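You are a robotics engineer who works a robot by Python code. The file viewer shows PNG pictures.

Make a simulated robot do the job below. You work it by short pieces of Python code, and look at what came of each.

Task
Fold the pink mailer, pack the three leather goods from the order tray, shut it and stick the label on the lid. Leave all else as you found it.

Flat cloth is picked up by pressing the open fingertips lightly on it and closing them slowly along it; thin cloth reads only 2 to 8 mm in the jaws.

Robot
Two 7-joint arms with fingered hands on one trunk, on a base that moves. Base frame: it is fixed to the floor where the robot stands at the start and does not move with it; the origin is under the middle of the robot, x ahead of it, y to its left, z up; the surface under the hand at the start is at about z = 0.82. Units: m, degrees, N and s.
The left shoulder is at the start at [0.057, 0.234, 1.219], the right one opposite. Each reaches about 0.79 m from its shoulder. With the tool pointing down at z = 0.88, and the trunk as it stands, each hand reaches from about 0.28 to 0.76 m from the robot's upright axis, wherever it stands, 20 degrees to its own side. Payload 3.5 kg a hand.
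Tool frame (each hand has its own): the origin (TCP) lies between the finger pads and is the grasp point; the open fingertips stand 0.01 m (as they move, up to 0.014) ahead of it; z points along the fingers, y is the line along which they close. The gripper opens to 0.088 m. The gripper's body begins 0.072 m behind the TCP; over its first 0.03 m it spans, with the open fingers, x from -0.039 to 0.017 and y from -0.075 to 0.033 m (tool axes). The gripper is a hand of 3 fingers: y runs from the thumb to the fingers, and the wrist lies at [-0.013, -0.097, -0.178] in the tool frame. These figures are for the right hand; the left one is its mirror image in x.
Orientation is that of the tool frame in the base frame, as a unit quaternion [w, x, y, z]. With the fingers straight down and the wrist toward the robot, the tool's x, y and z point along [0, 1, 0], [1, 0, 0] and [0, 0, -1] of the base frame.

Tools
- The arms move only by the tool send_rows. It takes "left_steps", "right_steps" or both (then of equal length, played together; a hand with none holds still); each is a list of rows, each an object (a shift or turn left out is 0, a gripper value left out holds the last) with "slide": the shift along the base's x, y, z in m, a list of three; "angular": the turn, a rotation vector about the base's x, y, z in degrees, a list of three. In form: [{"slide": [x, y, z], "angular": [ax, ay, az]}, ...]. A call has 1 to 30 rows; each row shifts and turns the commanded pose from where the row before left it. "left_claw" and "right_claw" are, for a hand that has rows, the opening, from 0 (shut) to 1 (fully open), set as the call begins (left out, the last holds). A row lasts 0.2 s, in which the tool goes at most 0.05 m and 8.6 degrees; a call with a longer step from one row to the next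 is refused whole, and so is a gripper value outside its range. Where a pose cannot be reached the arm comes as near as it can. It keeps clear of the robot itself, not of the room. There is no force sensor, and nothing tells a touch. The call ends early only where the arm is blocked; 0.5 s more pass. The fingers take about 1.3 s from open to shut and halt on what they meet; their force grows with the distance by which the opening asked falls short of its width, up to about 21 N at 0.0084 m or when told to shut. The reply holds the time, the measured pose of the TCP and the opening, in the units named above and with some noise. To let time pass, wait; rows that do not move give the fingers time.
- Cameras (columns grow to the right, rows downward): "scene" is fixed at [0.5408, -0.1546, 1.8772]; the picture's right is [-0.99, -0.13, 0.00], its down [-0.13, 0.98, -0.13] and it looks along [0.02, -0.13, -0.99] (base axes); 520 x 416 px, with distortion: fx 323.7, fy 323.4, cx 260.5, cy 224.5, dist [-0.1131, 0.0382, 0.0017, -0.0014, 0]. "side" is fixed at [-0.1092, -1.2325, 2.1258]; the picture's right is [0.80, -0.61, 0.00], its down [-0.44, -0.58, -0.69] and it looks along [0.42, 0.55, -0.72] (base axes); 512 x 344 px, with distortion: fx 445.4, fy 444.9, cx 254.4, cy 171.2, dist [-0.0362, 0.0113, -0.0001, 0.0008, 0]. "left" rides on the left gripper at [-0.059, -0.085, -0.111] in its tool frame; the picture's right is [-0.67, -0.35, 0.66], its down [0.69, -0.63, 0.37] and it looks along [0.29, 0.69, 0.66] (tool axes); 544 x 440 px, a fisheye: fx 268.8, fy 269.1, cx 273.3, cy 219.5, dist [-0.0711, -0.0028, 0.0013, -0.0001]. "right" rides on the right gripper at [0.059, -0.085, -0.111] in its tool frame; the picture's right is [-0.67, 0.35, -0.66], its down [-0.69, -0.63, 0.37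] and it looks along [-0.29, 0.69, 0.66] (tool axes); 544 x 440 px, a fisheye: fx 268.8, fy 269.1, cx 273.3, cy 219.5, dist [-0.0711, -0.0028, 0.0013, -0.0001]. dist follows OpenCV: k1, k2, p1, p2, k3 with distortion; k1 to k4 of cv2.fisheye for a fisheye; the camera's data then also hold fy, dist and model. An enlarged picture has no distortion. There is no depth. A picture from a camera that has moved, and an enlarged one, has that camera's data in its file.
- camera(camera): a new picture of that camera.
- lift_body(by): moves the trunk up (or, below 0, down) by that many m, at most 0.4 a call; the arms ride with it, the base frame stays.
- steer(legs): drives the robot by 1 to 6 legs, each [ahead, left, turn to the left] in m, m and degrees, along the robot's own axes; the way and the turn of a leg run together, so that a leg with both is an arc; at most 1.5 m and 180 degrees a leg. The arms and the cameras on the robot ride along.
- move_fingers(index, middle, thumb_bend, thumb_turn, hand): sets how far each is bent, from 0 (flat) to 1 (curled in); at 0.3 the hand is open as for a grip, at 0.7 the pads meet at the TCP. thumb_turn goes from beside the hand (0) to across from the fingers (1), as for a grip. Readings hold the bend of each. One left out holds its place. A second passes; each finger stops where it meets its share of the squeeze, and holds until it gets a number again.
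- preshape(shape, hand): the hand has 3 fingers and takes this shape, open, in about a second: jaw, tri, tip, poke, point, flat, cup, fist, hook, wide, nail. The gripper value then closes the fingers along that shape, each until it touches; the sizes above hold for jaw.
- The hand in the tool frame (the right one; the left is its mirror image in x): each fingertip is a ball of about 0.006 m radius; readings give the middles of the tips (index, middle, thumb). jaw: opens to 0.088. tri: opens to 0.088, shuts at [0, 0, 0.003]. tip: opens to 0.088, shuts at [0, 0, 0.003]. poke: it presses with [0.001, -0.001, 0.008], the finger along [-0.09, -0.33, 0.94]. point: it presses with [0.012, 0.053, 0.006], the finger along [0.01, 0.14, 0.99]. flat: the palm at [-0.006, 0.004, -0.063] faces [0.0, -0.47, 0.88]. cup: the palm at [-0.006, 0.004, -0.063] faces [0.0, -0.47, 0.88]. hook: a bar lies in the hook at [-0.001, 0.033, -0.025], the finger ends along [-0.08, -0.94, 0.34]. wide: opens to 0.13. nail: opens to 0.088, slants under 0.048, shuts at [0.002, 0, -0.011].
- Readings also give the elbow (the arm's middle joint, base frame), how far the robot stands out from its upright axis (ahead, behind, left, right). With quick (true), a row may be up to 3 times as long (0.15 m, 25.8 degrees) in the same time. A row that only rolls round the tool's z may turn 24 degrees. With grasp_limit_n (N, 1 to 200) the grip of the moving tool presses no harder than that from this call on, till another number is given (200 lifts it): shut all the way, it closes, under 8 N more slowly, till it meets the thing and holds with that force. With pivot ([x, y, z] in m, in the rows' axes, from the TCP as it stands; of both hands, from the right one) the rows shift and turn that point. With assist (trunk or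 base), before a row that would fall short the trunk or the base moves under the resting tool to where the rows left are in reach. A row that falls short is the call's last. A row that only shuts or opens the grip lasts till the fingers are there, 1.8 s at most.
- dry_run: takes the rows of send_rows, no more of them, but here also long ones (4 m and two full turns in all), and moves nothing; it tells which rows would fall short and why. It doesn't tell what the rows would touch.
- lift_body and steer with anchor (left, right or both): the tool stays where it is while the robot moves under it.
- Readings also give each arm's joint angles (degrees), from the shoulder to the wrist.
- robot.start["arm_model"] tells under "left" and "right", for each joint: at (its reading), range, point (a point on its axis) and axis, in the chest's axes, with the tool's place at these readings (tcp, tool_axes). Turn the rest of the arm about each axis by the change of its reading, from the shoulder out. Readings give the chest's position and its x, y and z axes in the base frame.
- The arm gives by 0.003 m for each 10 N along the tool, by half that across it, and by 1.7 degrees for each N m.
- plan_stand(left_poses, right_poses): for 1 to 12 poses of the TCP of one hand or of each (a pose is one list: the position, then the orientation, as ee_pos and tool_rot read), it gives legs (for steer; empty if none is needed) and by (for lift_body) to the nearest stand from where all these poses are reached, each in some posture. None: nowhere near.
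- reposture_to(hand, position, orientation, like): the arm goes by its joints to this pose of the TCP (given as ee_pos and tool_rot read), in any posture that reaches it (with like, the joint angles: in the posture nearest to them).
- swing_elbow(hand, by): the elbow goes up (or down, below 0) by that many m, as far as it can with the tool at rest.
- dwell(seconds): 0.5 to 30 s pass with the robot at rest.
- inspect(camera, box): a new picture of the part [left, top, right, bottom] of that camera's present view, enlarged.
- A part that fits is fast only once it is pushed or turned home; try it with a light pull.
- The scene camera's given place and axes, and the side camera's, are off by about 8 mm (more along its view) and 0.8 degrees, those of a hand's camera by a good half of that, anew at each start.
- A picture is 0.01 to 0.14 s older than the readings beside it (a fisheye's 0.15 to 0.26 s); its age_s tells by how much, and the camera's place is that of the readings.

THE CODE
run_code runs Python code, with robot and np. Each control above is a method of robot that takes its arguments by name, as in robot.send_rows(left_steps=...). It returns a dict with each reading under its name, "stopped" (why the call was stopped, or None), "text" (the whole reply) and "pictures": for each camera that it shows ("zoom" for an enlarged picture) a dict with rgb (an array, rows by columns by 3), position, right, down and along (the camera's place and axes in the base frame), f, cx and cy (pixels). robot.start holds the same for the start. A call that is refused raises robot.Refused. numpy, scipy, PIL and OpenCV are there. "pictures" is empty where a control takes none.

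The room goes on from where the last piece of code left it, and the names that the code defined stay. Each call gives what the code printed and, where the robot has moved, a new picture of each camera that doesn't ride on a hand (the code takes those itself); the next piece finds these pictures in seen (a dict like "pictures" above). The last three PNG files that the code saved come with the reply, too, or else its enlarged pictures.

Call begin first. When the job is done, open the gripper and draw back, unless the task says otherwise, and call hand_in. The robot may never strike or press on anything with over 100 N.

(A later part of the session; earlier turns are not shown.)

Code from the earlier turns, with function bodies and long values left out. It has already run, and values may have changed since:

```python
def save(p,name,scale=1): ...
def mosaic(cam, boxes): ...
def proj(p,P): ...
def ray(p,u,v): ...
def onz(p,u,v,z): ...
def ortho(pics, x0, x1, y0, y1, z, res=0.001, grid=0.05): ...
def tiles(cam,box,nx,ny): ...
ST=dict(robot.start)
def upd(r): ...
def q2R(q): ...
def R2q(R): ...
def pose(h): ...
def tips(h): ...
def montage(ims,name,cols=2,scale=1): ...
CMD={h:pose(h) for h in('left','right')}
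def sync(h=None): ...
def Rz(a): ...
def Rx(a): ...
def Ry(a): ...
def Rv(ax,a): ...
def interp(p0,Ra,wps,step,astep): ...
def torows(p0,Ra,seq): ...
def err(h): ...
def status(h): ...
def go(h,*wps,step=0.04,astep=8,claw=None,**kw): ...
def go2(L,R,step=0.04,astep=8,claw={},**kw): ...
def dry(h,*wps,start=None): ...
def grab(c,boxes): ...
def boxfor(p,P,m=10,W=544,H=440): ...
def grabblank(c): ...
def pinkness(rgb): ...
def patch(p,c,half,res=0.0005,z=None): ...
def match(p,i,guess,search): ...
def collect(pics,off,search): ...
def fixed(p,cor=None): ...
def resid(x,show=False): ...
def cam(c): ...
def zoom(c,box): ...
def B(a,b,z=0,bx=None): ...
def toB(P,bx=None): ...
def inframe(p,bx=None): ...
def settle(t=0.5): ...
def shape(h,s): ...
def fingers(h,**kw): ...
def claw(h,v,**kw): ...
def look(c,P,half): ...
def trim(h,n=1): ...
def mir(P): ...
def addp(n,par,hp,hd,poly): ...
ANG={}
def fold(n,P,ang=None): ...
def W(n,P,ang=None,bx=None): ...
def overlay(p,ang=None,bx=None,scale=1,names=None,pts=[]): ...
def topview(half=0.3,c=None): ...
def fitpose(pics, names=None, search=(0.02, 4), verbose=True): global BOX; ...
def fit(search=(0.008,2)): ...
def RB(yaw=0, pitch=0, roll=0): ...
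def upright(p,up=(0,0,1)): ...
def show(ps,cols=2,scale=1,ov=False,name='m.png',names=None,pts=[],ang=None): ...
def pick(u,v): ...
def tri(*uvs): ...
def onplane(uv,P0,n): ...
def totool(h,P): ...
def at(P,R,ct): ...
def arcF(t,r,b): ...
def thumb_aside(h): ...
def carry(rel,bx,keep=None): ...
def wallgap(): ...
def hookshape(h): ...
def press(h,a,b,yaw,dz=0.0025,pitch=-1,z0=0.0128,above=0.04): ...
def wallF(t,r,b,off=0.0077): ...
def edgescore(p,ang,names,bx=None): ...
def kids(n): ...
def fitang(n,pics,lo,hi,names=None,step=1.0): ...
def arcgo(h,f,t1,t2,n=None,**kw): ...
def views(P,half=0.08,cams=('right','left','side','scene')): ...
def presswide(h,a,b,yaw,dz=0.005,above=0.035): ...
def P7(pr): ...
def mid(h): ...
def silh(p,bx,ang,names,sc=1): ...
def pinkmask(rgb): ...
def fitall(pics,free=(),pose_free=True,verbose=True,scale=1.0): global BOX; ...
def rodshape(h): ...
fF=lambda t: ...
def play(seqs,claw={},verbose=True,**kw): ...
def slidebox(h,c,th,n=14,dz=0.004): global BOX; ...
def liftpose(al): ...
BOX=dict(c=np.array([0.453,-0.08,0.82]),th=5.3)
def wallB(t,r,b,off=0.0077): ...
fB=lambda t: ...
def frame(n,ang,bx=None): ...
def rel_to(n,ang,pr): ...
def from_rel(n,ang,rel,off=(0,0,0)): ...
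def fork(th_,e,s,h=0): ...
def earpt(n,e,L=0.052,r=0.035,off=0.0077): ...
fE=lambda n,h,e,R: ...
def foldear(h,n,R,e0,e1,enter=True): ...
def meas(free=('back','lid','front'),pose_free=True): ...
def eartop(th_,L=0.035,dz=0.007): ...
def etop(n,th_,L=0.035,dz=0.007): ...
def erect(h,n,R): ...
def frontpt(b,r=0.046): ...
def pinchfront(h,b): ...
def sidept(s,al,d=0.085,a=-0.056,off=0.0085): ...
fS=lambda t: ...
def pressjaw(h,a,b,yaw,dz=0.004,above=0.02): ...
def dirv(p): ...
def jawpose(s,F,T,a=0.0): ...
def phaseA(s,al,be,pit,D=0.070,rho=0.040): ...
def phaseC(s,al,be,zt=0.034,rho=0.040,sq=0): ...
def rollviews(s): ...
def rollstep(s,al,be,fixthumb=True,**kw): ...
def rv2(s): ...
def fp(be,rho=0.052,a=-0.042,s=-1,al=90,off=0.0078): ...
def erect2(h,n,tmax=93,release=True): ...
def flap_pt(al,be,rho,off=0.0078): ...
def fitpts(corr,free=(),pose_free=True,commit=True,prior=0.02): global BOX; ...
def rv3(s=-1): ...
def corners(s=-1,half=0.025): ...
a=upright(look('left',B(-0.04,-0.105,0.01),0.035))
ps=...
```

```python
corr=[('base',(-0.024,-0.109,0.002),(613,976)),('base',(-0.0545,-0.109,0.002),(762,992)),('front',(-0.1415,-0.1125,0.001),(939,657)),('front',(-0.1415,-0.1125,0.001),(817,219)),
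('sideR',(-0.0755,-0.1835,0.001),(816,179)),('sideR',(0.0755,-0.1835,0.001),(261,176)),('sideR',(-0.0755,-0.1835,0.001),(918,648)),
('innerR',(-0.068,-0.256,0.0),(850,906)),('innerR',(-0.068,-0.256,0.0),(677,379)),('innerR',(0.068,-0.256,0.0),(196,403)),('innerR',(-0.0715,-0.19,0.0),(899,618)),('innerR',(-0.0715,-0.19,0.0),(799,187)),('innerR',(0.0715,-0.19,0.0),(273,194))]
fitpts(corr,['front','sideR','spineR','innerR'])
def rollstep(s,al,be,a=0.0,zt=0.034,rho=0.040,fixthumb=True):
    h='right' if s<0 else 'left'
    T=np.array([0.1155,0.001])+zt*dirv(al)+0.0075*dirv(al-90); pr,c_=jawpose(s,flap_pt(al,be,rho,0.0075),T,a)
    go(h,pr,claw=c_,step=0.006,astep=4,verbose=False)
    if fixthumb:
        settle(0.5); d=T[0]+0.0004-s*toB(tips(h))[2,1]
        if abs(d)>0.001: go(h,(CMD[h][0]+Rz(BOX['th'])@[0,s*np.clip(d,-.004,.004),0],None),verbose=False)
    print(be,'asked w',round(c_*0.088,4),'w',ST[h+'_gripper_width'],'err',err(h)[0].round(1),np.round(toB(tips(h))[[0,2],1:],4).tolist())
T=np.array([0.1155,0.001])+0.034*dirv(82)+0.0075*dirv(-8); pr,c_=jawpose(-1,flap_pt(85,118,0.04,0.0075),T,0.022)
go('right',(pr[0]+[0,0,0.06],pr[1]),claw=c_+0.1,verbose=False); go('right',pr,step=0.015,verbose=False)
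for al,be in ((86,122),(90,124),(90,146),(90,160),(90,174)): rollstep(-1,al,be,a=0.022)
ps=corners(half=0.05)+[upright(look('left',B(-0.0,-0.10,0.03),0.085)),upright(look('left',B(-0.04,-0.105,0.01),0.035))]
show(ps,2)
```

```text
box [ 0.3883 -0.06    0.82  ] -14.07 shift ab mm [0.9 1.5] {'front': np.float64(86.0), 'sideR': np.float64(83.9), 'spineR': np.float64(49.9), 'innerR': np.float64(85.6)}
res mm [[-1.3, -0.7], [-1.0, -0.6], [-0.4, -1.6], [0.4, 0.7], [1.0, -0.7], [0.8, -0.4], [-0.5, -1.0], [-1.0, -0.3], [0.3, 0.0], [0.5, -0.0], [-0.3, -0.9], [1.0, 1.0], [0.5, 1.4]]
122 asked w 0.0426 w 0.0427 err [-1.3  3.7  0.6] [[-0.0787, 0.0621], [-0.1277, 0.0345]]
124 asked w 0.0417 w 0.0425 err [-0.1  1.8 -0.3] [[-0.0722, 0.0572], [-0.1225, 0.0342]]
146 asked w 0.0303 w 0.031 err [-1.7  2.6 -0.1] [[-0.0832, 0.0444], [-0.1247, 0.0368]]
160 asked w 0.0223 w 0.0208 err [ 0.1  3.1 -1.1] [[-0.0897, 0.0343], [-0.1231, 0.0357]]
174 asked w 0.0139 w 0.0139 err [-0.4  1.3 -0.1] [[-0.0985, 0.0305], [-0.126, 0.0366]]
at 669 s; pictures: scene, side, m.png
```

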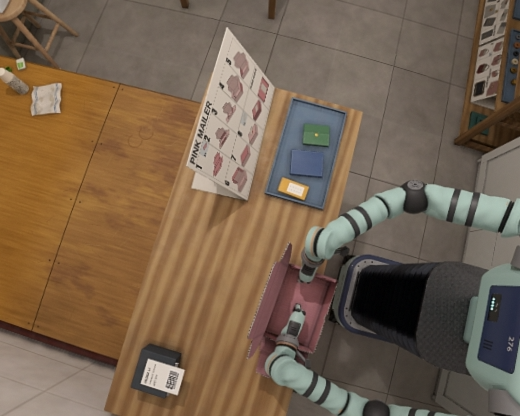

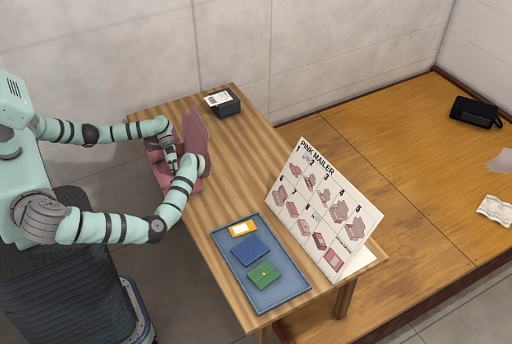

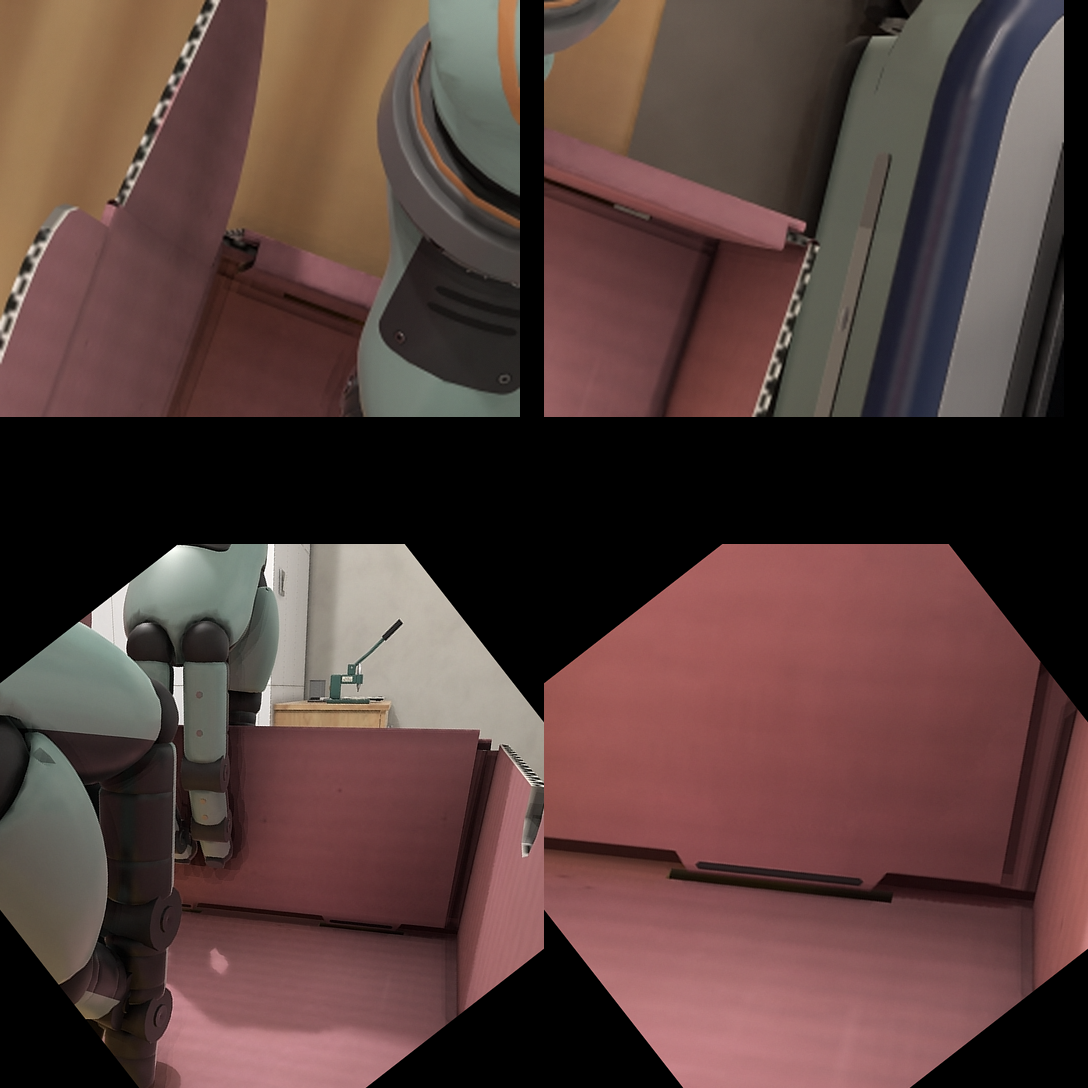

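```python
claw('right',0.26); settle(0.7); print(ST['right_gripper_width'],toB(tips('right')).round(4).tolist())
ps=corners(half=0.05)+[upright(look('left',B(-0.0,-0.10,0.03),0.085)),upright(look('left',B(-0.04,-0.105,0.01),0.035))]
show(ps,2)
```

```text
right pos [ 0.3807 -0.1749  0.8554] err mm [-1.3  0.7 -1. ] deg [-0.   0.2  0.3] w 0.0257 bend [0.59, 0.59, 0.59, 1.0] q [59.4, 21.0, -44.8, 68.4, 95.1, -87.7, -15.4]
0.0242 [[0.0165, -0.0954, 0.0298], [0.0291, -0.0958, 0.0294], [0.0201, -0.1315, 0.0368]]
at 670 s; pictures: scene, side, m.png
```

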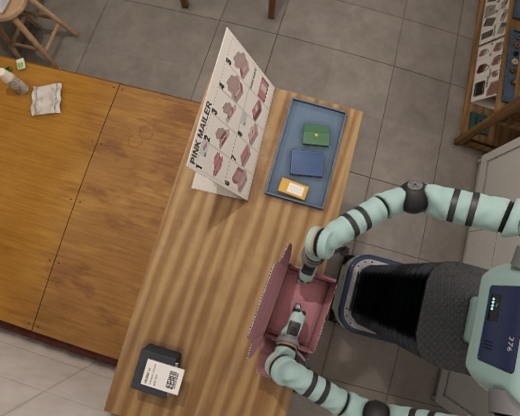

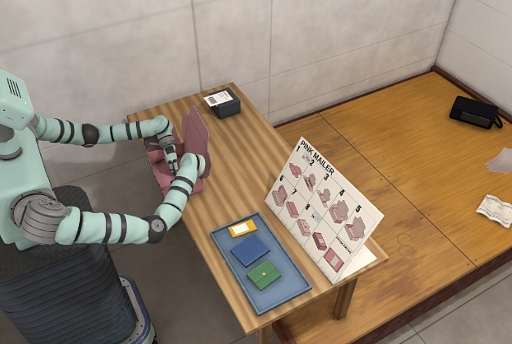

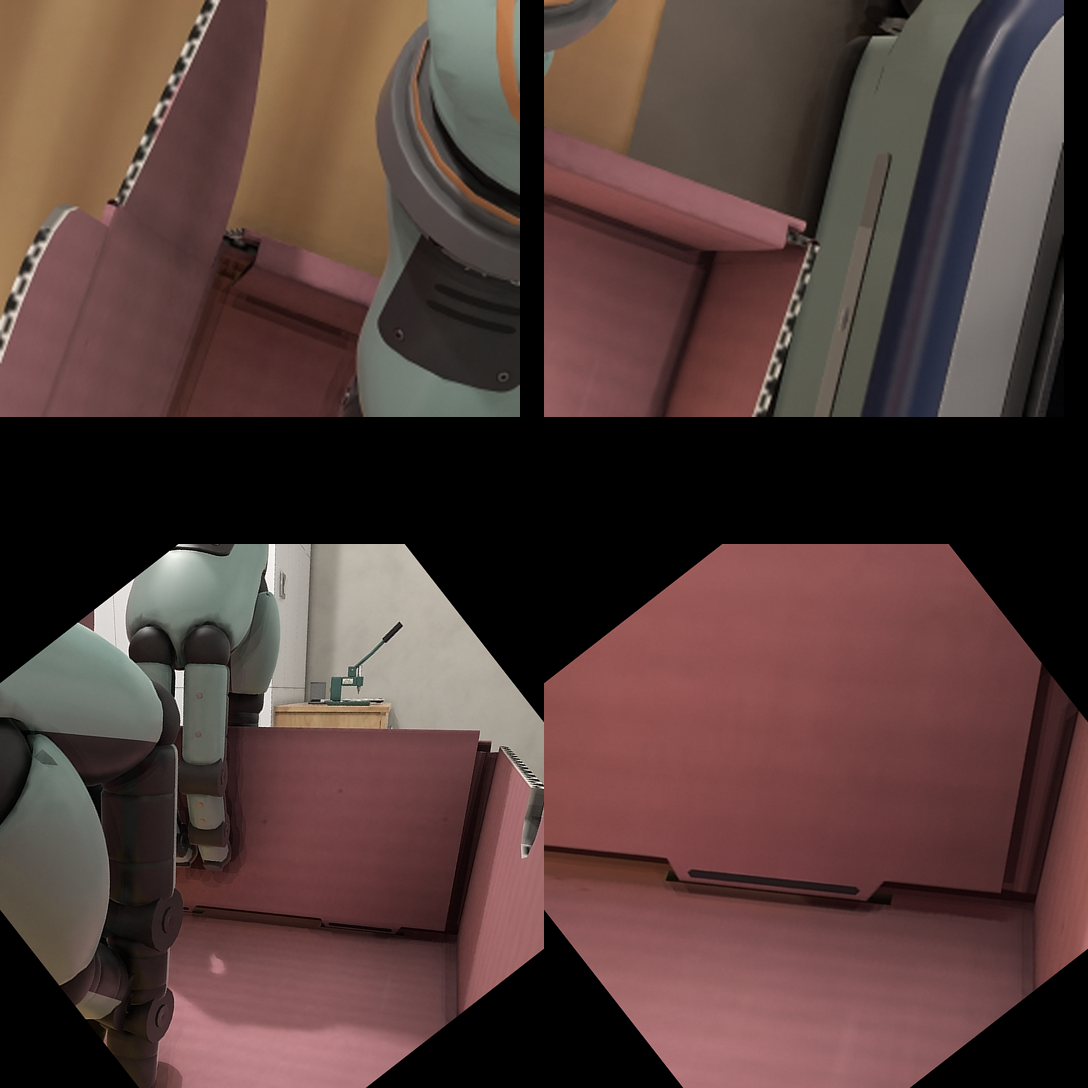

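```python
claw('right',0.165); settle(0.5); print(ST['right_gripper_width'],toB(tips('right')).round(4).tolist())
R=RB(-85,28); tl=np.array(ST['left_fingertips']); print(tl); cl=tl[:2].mean(0)
wp=[(B(0,0.015,0.03),RB(-88,22)),(B(-0.02,-0.01,0.09),R),at(B(-0.038,-0.111,0.092),R,cl)]
dry('left',*wp)
go('left',*wp,step=0.025); trim('left'); print(toB(tips('left')).round(4))
ps=corners(half=0.05)+[upright(look('left',B(-0.04,-0.105,0.05),0.065)),look('side',B(-0.04,-0.11,0.06),0.1)]
show(ps,2)
```

```text
right pos [ 0.3813 -0.1736  0.856 ] err mm [-0.7  2.  -0.4] deg [-0.   0.2  0.3] w 0.015 bend [0.66, 0.65, 0.65, 1.0] q [59.4, 20.9, -44.8, 68.4, 95.0, -87.6, -15.4]
0.016 [[0.0159, -0.0995, 0.0314], [0.0303, -0.1, 0.0308], [0.0204, -0.1223, 0.0371]]
[[-0.0044 -0.0052  0.001 ]
 [ 0.0086 -0.0077 -0.0033]
 [ 0.0003  0.0121 -0.005 ]]
left pos [ 0.3209 -0.1655  0.9184] err mm [-0.5 -1.3  4.4] deg [-0.1  0.2 -0.1] w 0.0 bend [0.73, 0.76, 0.77, 1.0] q [39.2, 18.4, -24.5, 87.6, 108.0, -81.6, -32.9]
[[-0.046  -0.1126  0.0885]
 [-0.0334 -0.1079  0.0912]
 [-0.0403 -0.1253  0.102 ]]
at 675 s; pictures: scene, side, m.png
```

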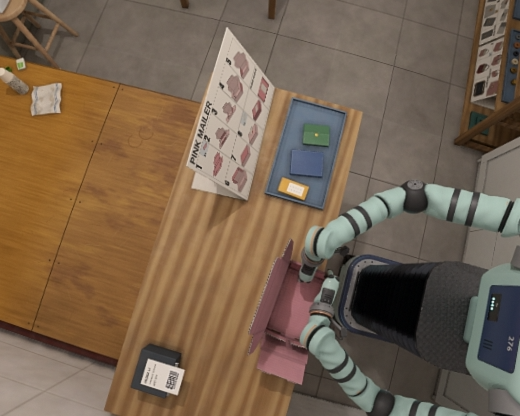

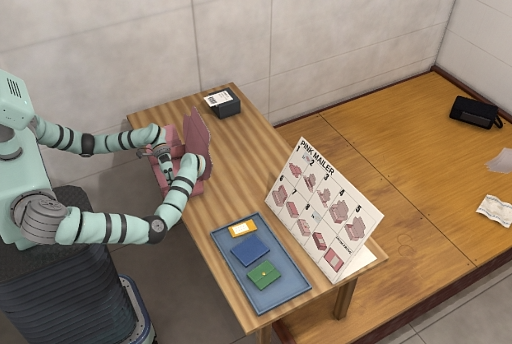

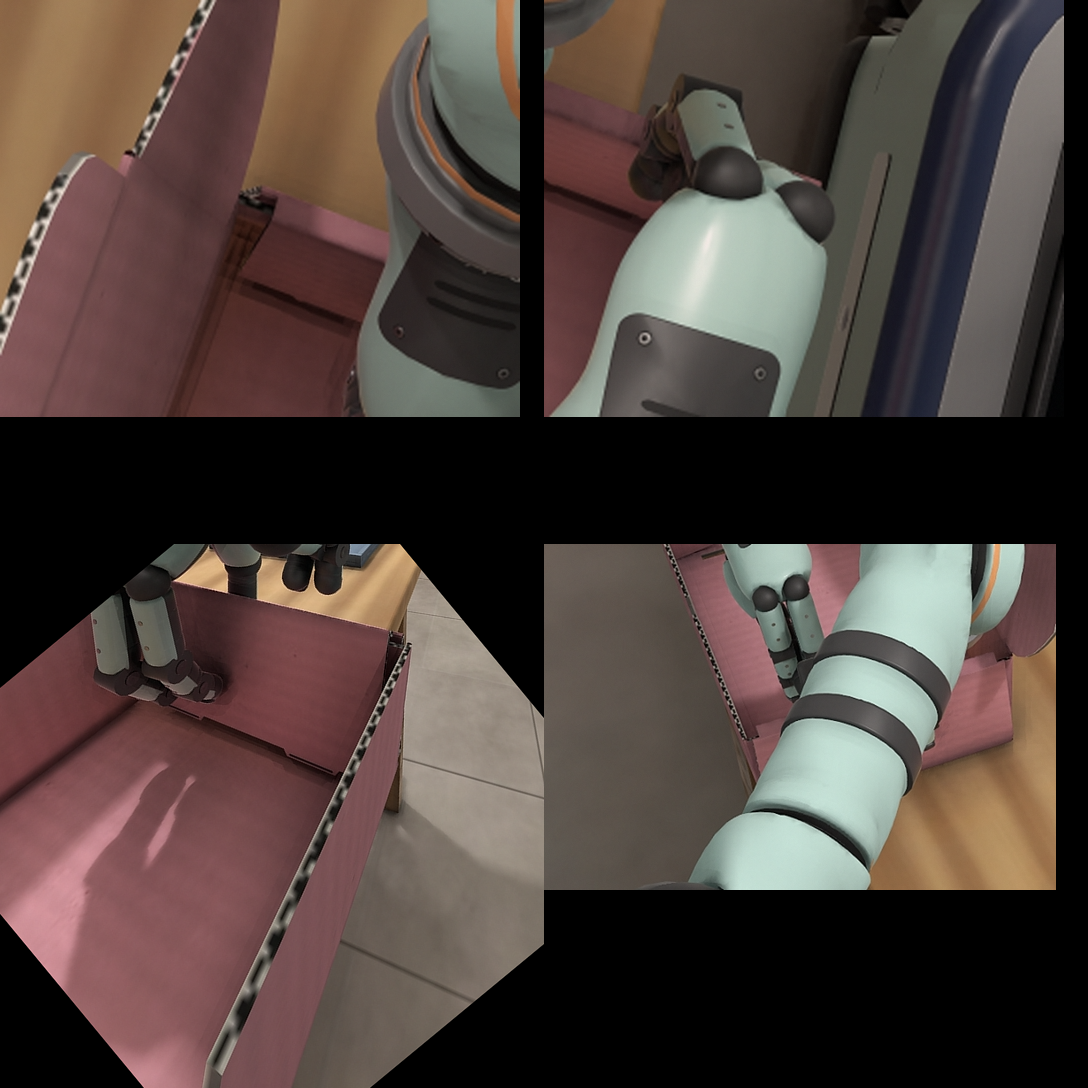

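```python
settle(0.5); print(ST['right_gripper_width'],toB(tips('right')).round(4).tolist()); status('right')
ps=[look('scene',B(0.0,0.03,0.03),0.2),look('side',B(0,0,0.05),0.18),cam('left'),cam('right')]
show(ps,2,name='a.png'); show(ps,2,ov=True,names=['base','front','back','sideL','innerL'])
```

```text
0.0146 [[0.0169, -0.1, 0.0324], [0.0325, -0.0997, 0.0316], [0.0214, -0.1258, 0.0361]]
right pos [ 0.382  -0.1739  0.8571] err mm [0.  1.7 0.7] deg [-0.   0.2  0.3] w 0.0146 bend [0.64, 0.64, 0.64, 1.0] q [59.4, 21.0, -44.8, 68.4, 95.1, -87.7, -15.4]
at 676 s; pictures: scene, side, a.png, m.png
```

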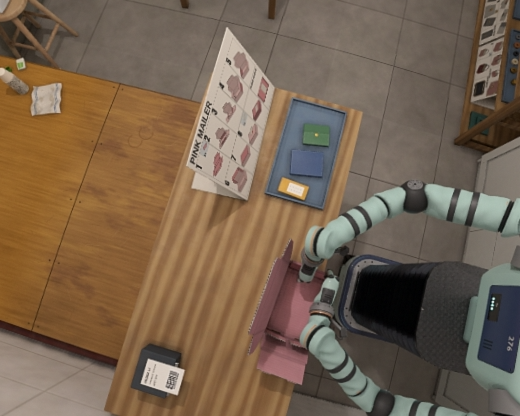

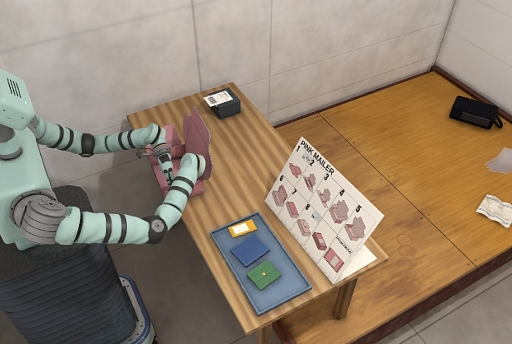

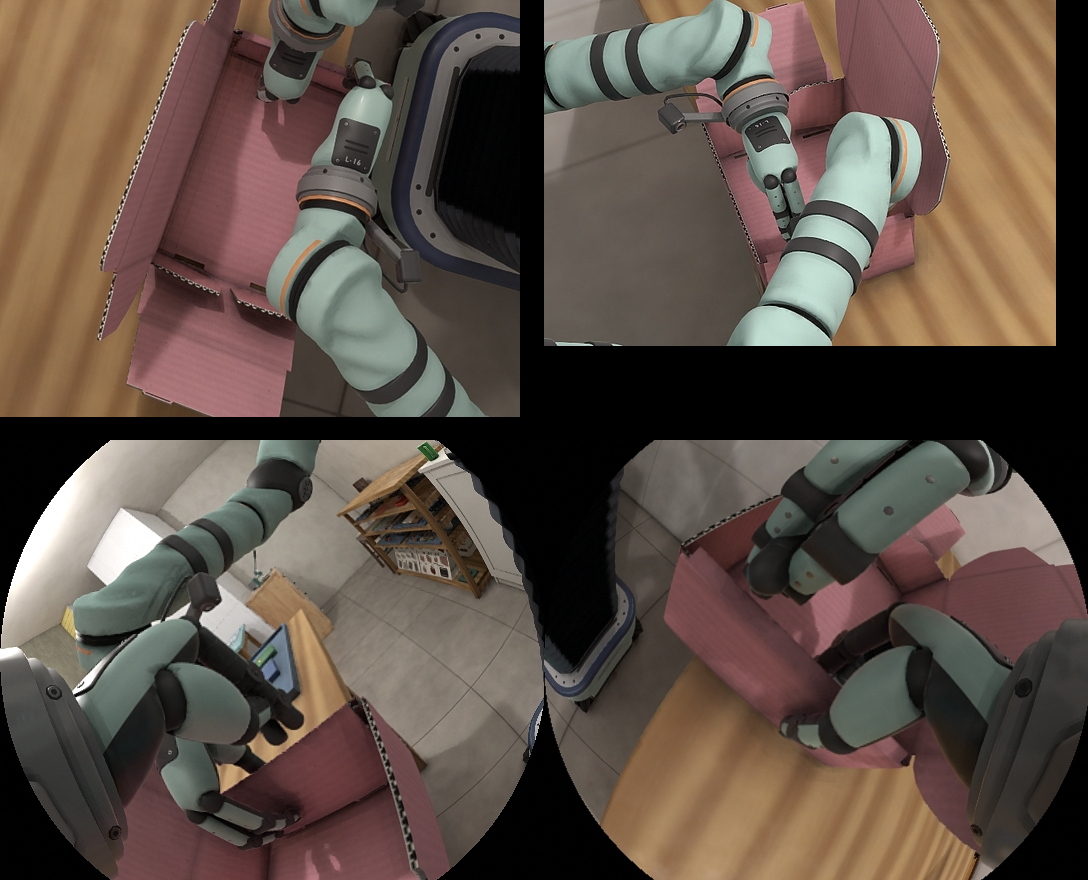

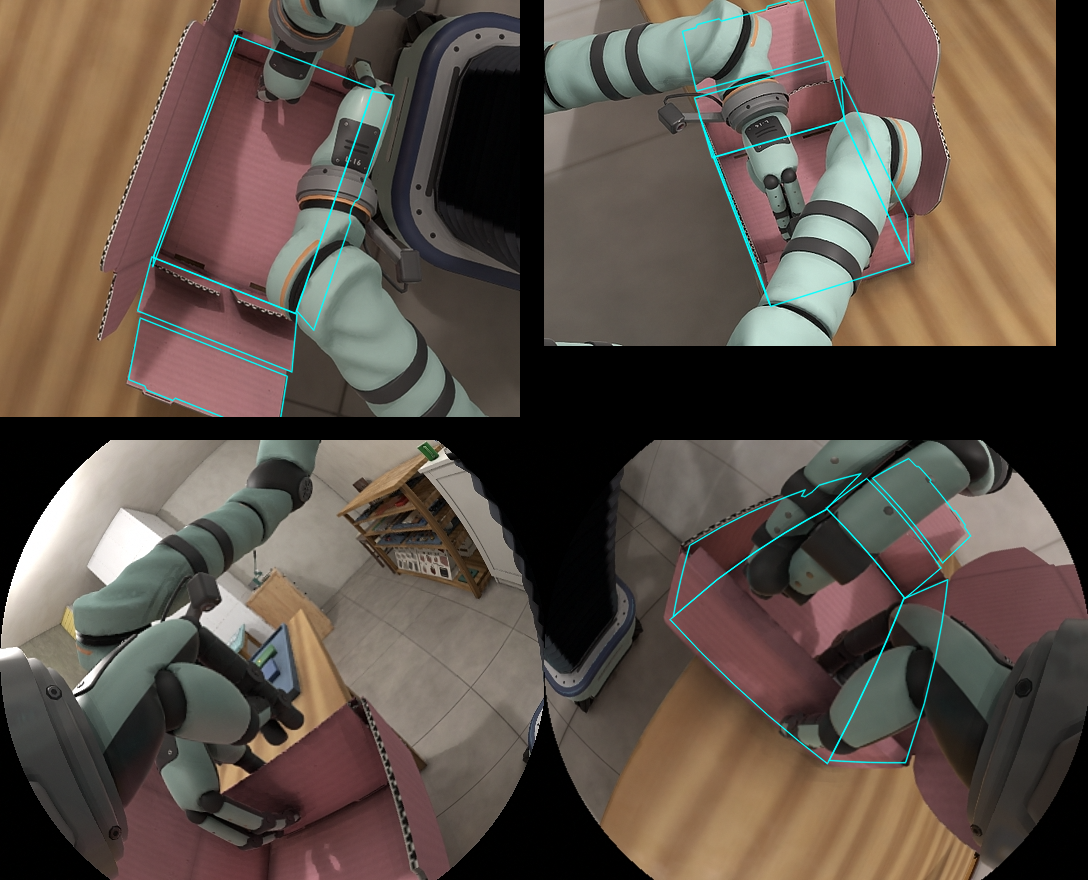

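```python
claw('right',0.115); settle(0.7); print(ST['right_gripper_width'],toB(tips('right')).round(4).tolist())
print(toB(tips('left')).round(4))
ps=corners(half=0.05)+[upright(look('left',B(-0.045,-0.11,0.05),0.05)),upright(look('right',B(-0.045,-0.11,0.07),0.04))]
ANG.update(sideR=89,spineR=78,innerR=100)
show(ps,2,name='a.png'); show(ps,2,ov=True,names=['spineR','innerR','front','slotFR'])
```

```text
right pos [ 0.3821 -0.1736  0.8568] err mm [0.1 2.  0.4] deg [-0.   0.2  0.3] w 0.0119 bend [0.67, 0.66, 0.66, 1.0] q [59.3, 21.0, -44.8, 68.4, 95.0, -87.7, -15.4]
0.0114 [[0.0167, -0.1011, 0.0332], [0.0312, -0.1021, 0.0323], [0.0218, -0.1218, 0.0368]]
[[-0.0459 -0.1124  0.0884]
 [-0.0333 -0.1078  0.0912]
 [-0.0402 -0.1252  0.1019]]
at 677 s; pictures: scene, side, a.png, m.png
```

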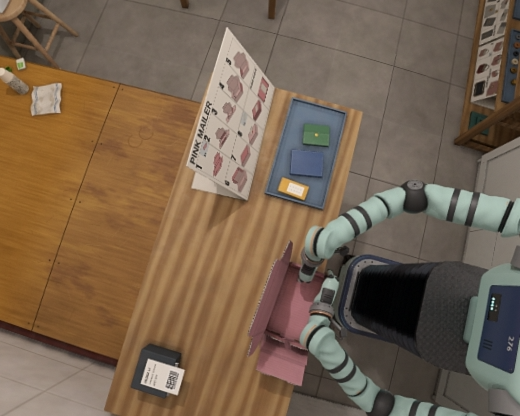

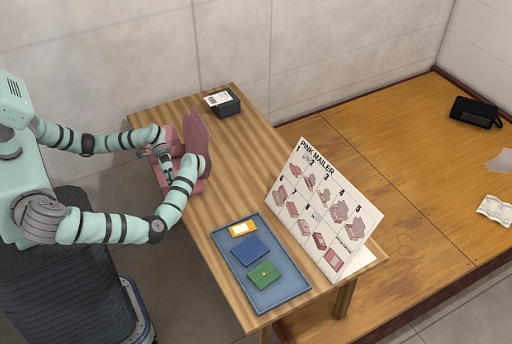

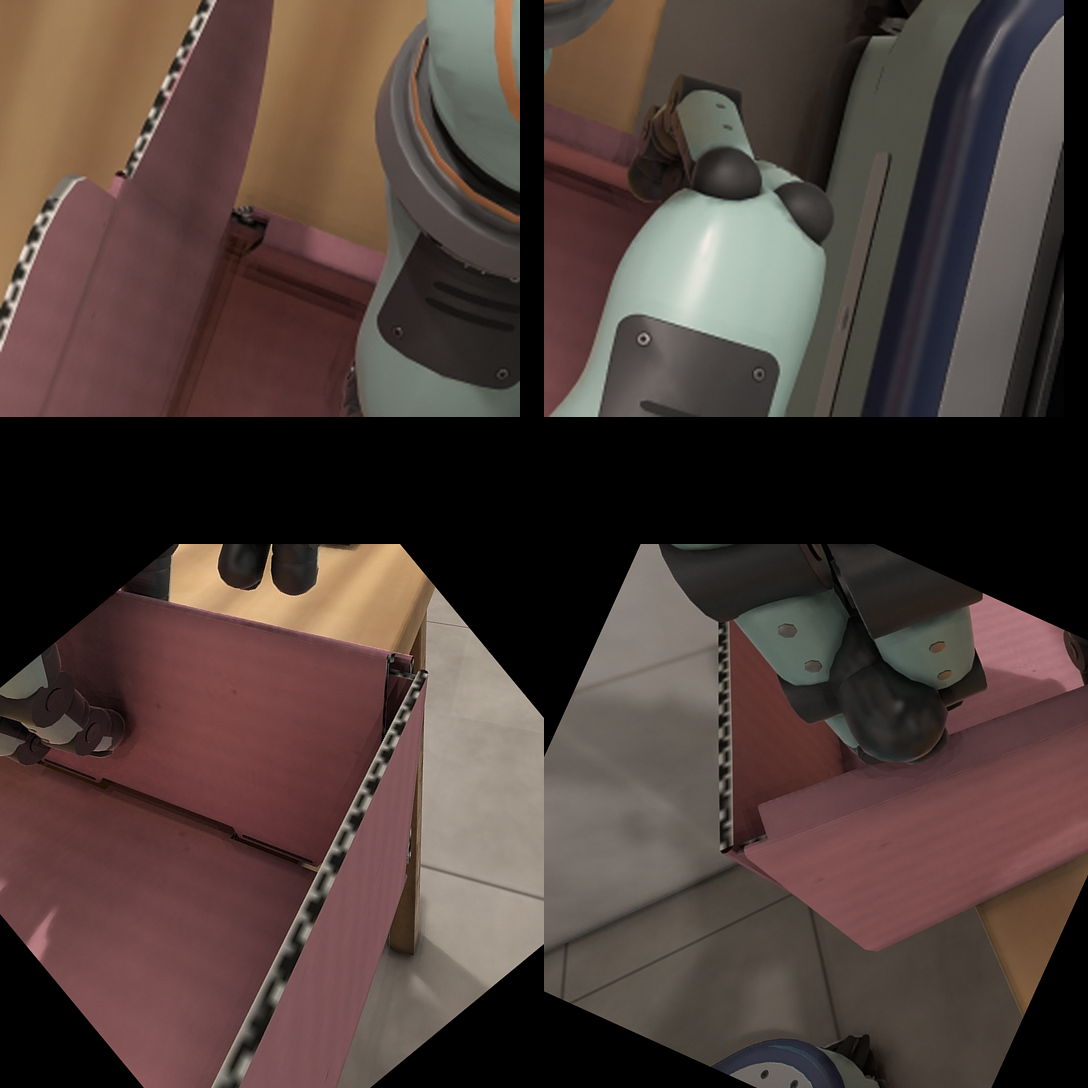

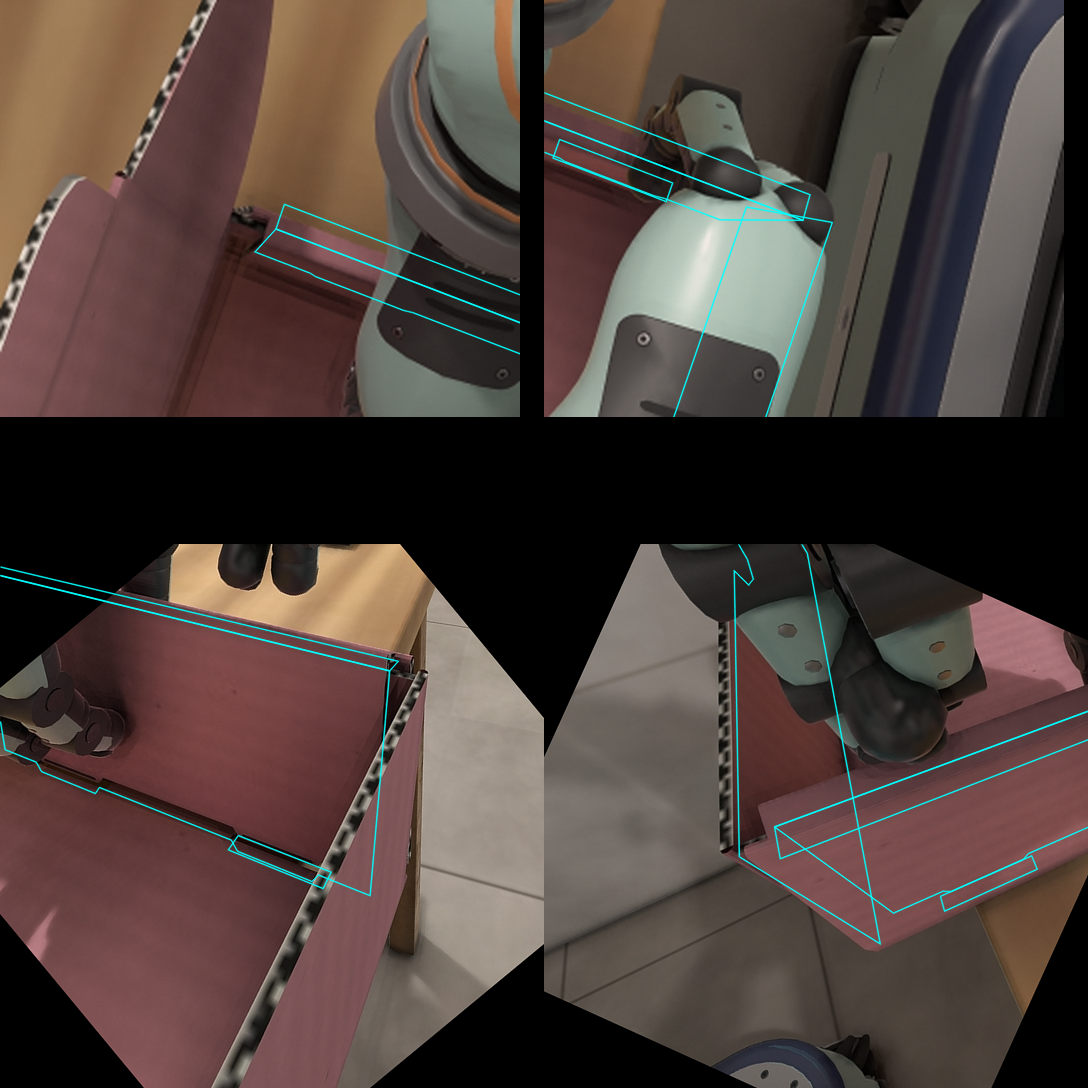

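```python
def nudge(h,da=0,db=0,dz=0,step=0.004,**kw): return go(h,(CMD[h][0]+Rz(BOX['th'])@[da,db,dz],None),step=step,verbose=False,**kw)
nudge('left',0.011,0.0005,-0.006); trim('left'); print(toB(tips('left')).round(4))
v=lambda:[upright(look('left',B(-0.03,-0.11,0.04),0.05)),upright(look('right',B(-0.045,-0.11,0.07),0.04))]
nudge('left',dz=-0.008,step=0.002); settle(0.5); print(toB(tips('left')).round(4),err('left')[0].round(1)); ps=v()
nudge('left',dz=-0.004,step=0.002); settle(0.5); print(toB(tips('left')).round(4),err('left')[0].round(1)); ps+=v()
show(ps,2)
```

```text
[[-0.0329 -0.1109  0.0856]
 [-0.0203 -0.1063  0.0883]
 [-0.0272 -0.1236  0.0991]]
[[-0.0321 -0.1111  0.0792]
 [-0.0196 -0.1064  0.0819]
 [-0.0264 -0.1237  0.0927]] [1.4 1.1 2.6]
[[-0.0327 -0.113   0.0761]
 [-0.0197 -0.1084  0.078 ]
 [-0.0252 -0.1217  0.0888]] [0.7 1.5 4. ]
at 683 s; pictures: scene, side, m.png
```

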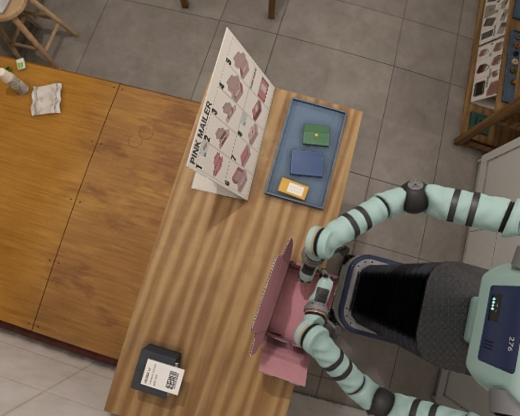

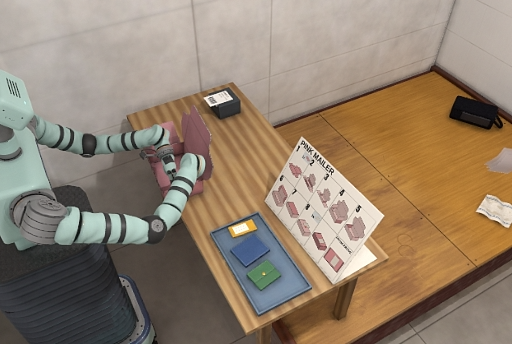

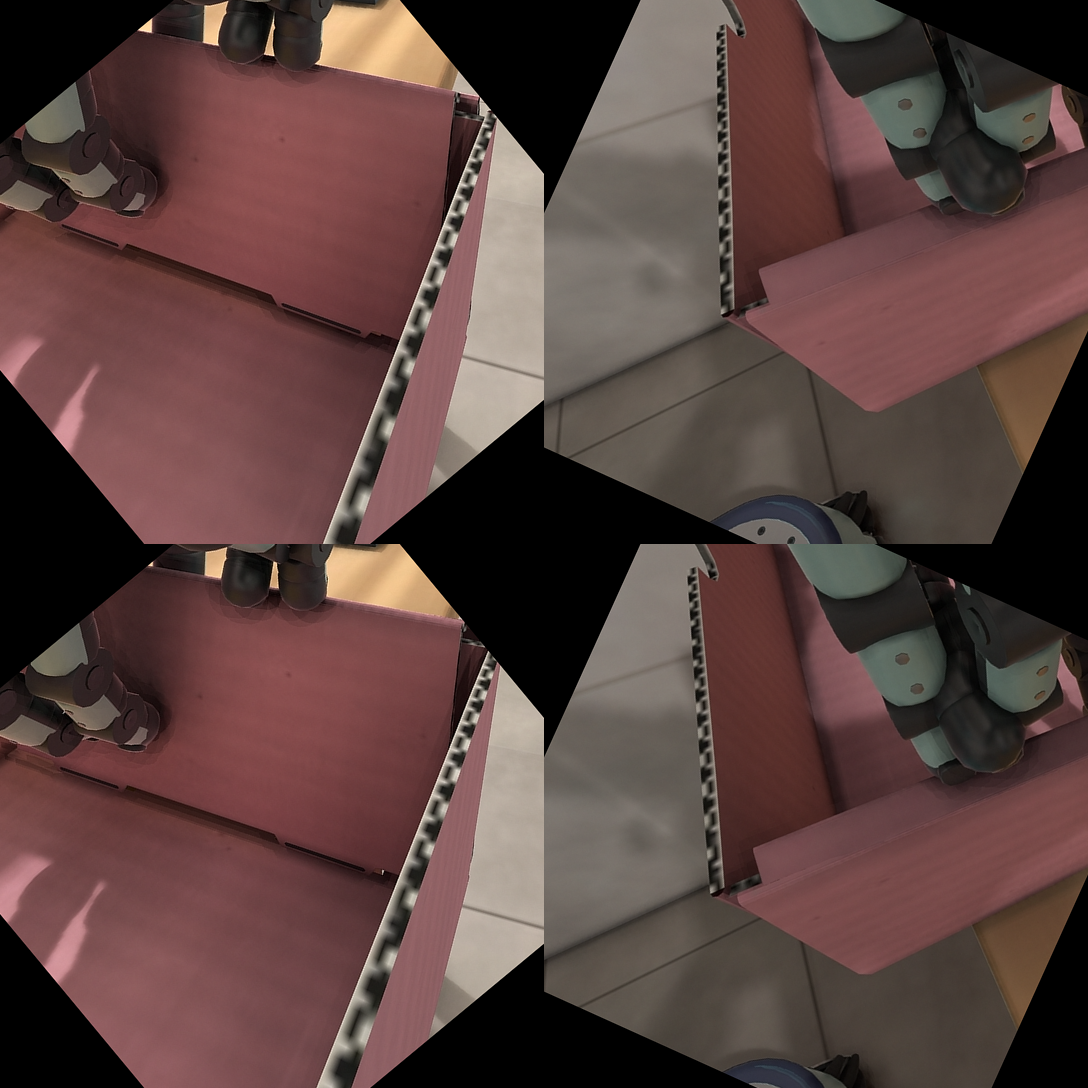

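```python
vt=lambda:[upright(look('left',B(-0.03,-0.108,0.004),0.025)),upright(look('left',B(-0.07,-0.11,0.064),0.02))]
ps=vt()
nudge('left',dz=-0.004,step=0.002); settle(0.5); print(toB(tips('left')).round(4),err('left')[0].round(1)); ps+=vt()
print(ST['right_gripper_width'],toB(tips('right')).round(4).tolist())
for p in ps: p['rgb']=np.clip(p['rgb']*1.5,0,255).astype(np.uint8)
show(ps,2)
```

```text
[[-0.0324 -0.1158  0.0767]
 [-0.0199 -0.1095  0.0774]
 [-0.0254 -0.1228  0.0883]] [0.3 0.5 7.5]
0.0104 [[0.0155, -0.1022, 0.031], [0.0296, -0.1009, 0.0312], [0.0199, -0.1248, 0.0346]]
at 688 s; pictures: scene, side, m.png
```

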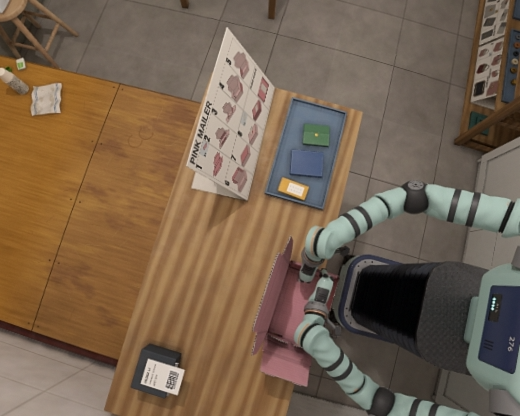

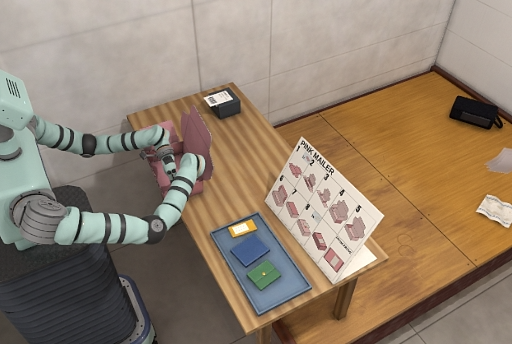

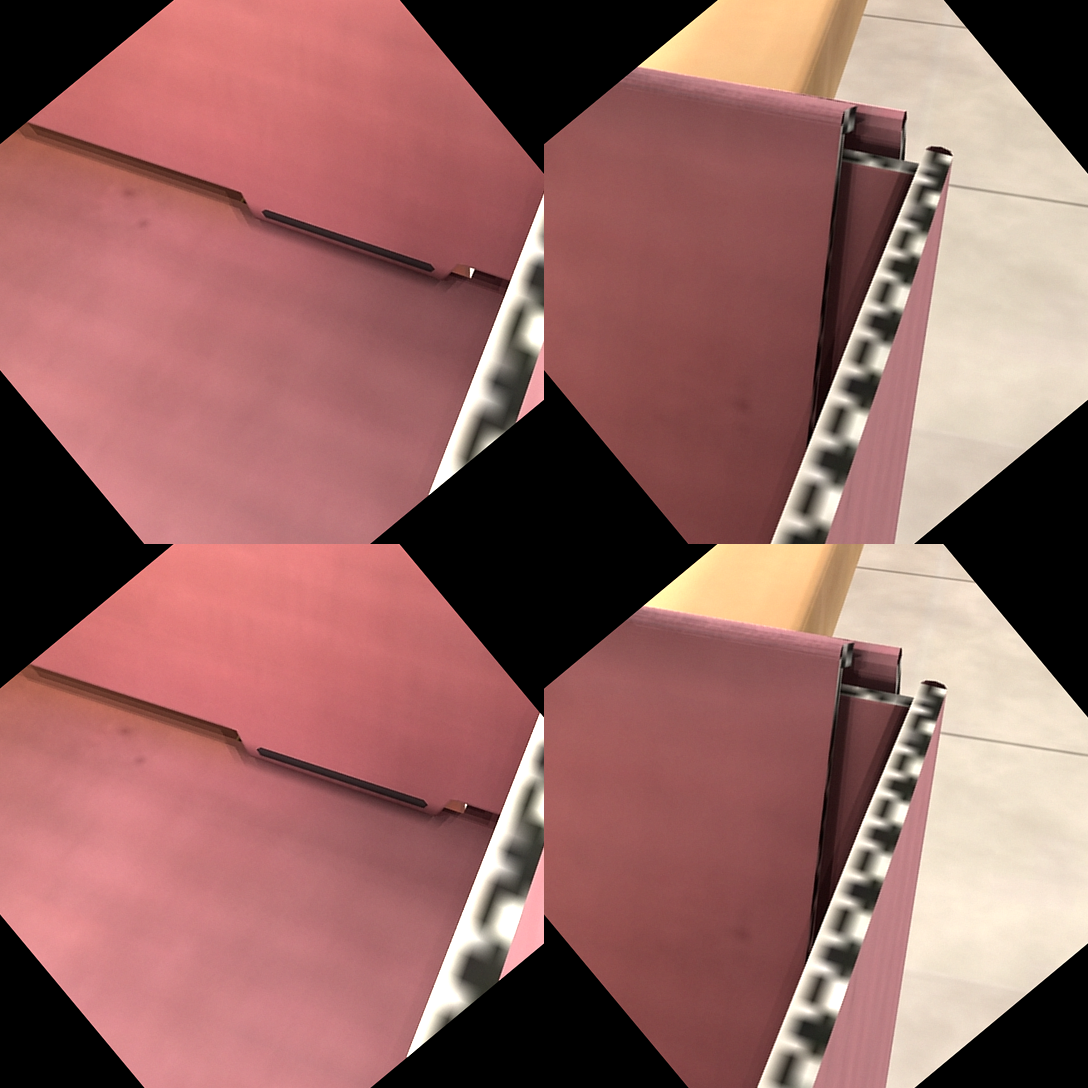

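```python
nudge('left',dz=0.002,step=0.002)
claw('right',0.0); settle(0.7); print(ST['right_gripper_width'],toB(tips('right')).round(4).tolist()); print(toB(tips('left')).round(4),err('left')[0].round(1))
ps=vt()
nudge('left',dz=-0.003,step=0.002); settle(0.5); print(toB(tips('left')).round(4),err('left')[0].round(1)); ps+=vt()
for p in ps: p['rgb']=np.clip(p['rgb']*1.5,0,255).astype(np.uint8)
show(ps,2)
```

```text
right pos [ 0.3794 -0.1735  0.8573] err mm [-2.6  2.1  0.9] deg [-0.   0.2  0.2] w 0.0088 bend [0.7, 0.69, 0.66, 1.0] q [59.4, 20.9, -44.8, 68.0, 95.1, -87.7, -15.7]
0.0087 [[0.0164, -0.1052, 0.0344], [0.0269, -0.1056, 0.0328], [0.019, -0.1218, 0.0364]]
[[-0.0322 -0.1128  0.0766]
 [-0.0206 -0.1072  0.078 ]
 [-0.0261 -0.1205  0.0889]] [0.2 2.9 6.1]
[[-0.0322 -0.1131  0.0762]
 [-0.0206 -0.1075  0.0776]
 [-0.0261 -0.1208  0.0885]] [0.1 2.6 8.7]
at 696 s; pictures: scene, side, m.png
```

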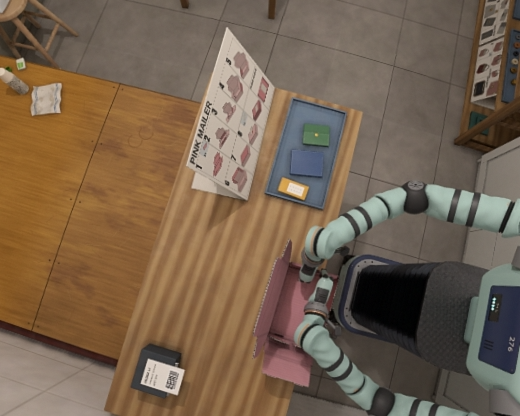

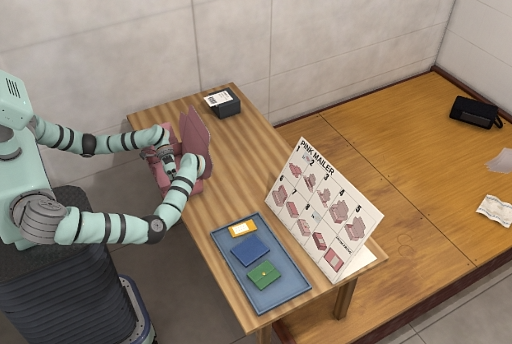

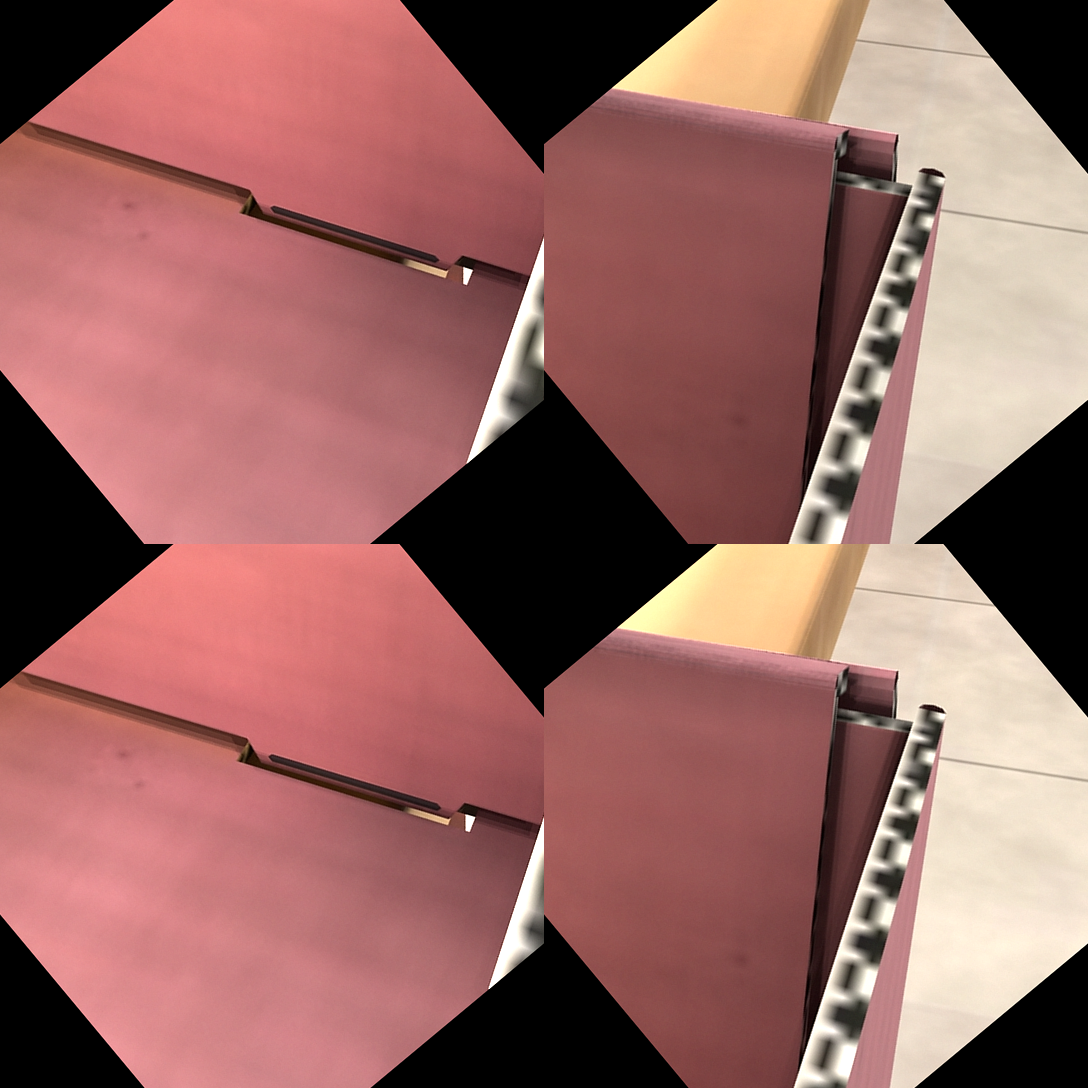

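```python
claw('right',0.13); settle(0.7); print(ST['right_gripper_width'],toB(tips('right')).round(4).tolist()); print(toB(tips('left')).round(4),err('left')[0].round(1))
ps=vt()
claw('right',0.25); settle(0.7); print(ST['right_gripper_width'],toB(tips('right')).round(4).tolist()); print(toB(tips('left')).round(4),err('left')[0].round(1)); ps+=vt()
for p in ps: p['rgb']=np.clip(p['rgb']*1.5,0,255).astype(np.uint8)
show(ps,2)
```

```text
right pos [ 0.3803 -0.1749  0.8562] err mm [-1.7  0.7 -0.2] deg [-0.   0.2  0.2] w 0.011 bend [0.68, 0.67, 0.65, 1.0] q [59.5, 20.8, -44.8, 67.9, 95.1, -87.7, -15.7]
0.0125 [[0.0172, -0.1047, 0.0321], [0.0302, -0.1041, 0.0318], [0.0212, -0.1261, 0.0371]]
[[-0.0324 -0.113   0.076 ]
 [-0.02   -0.1067  0.0768]
 [-0.0254 -0.12    0.0877]] [0.9 3.2 7.9]
right pos [ 0.3822 -0.1733  0.8573] err mm [0.2 2.3 0.9] deg [-0.1  0.2  0.2] w 0.0188 bend [0.6, 0.6, 0.61, 1.0] q [59.6, 20.8, -44.7, 67.6, 95.2, -87.7, -15.9]
0.0188 [[0.0162, -0.0954, 0.031], [0.0315, -0.0954, 0.0313], [0.0217, -0.1297, 0.0374]]
[[-0.0328 -0.113   0.076 ]
 [-0.0204 -0.1067  0.0768]
 [-0.0259 -0.12    0.0877]] [0.5 3.3 7.9]
at 704 s; pictures: scene, side, m.png
```

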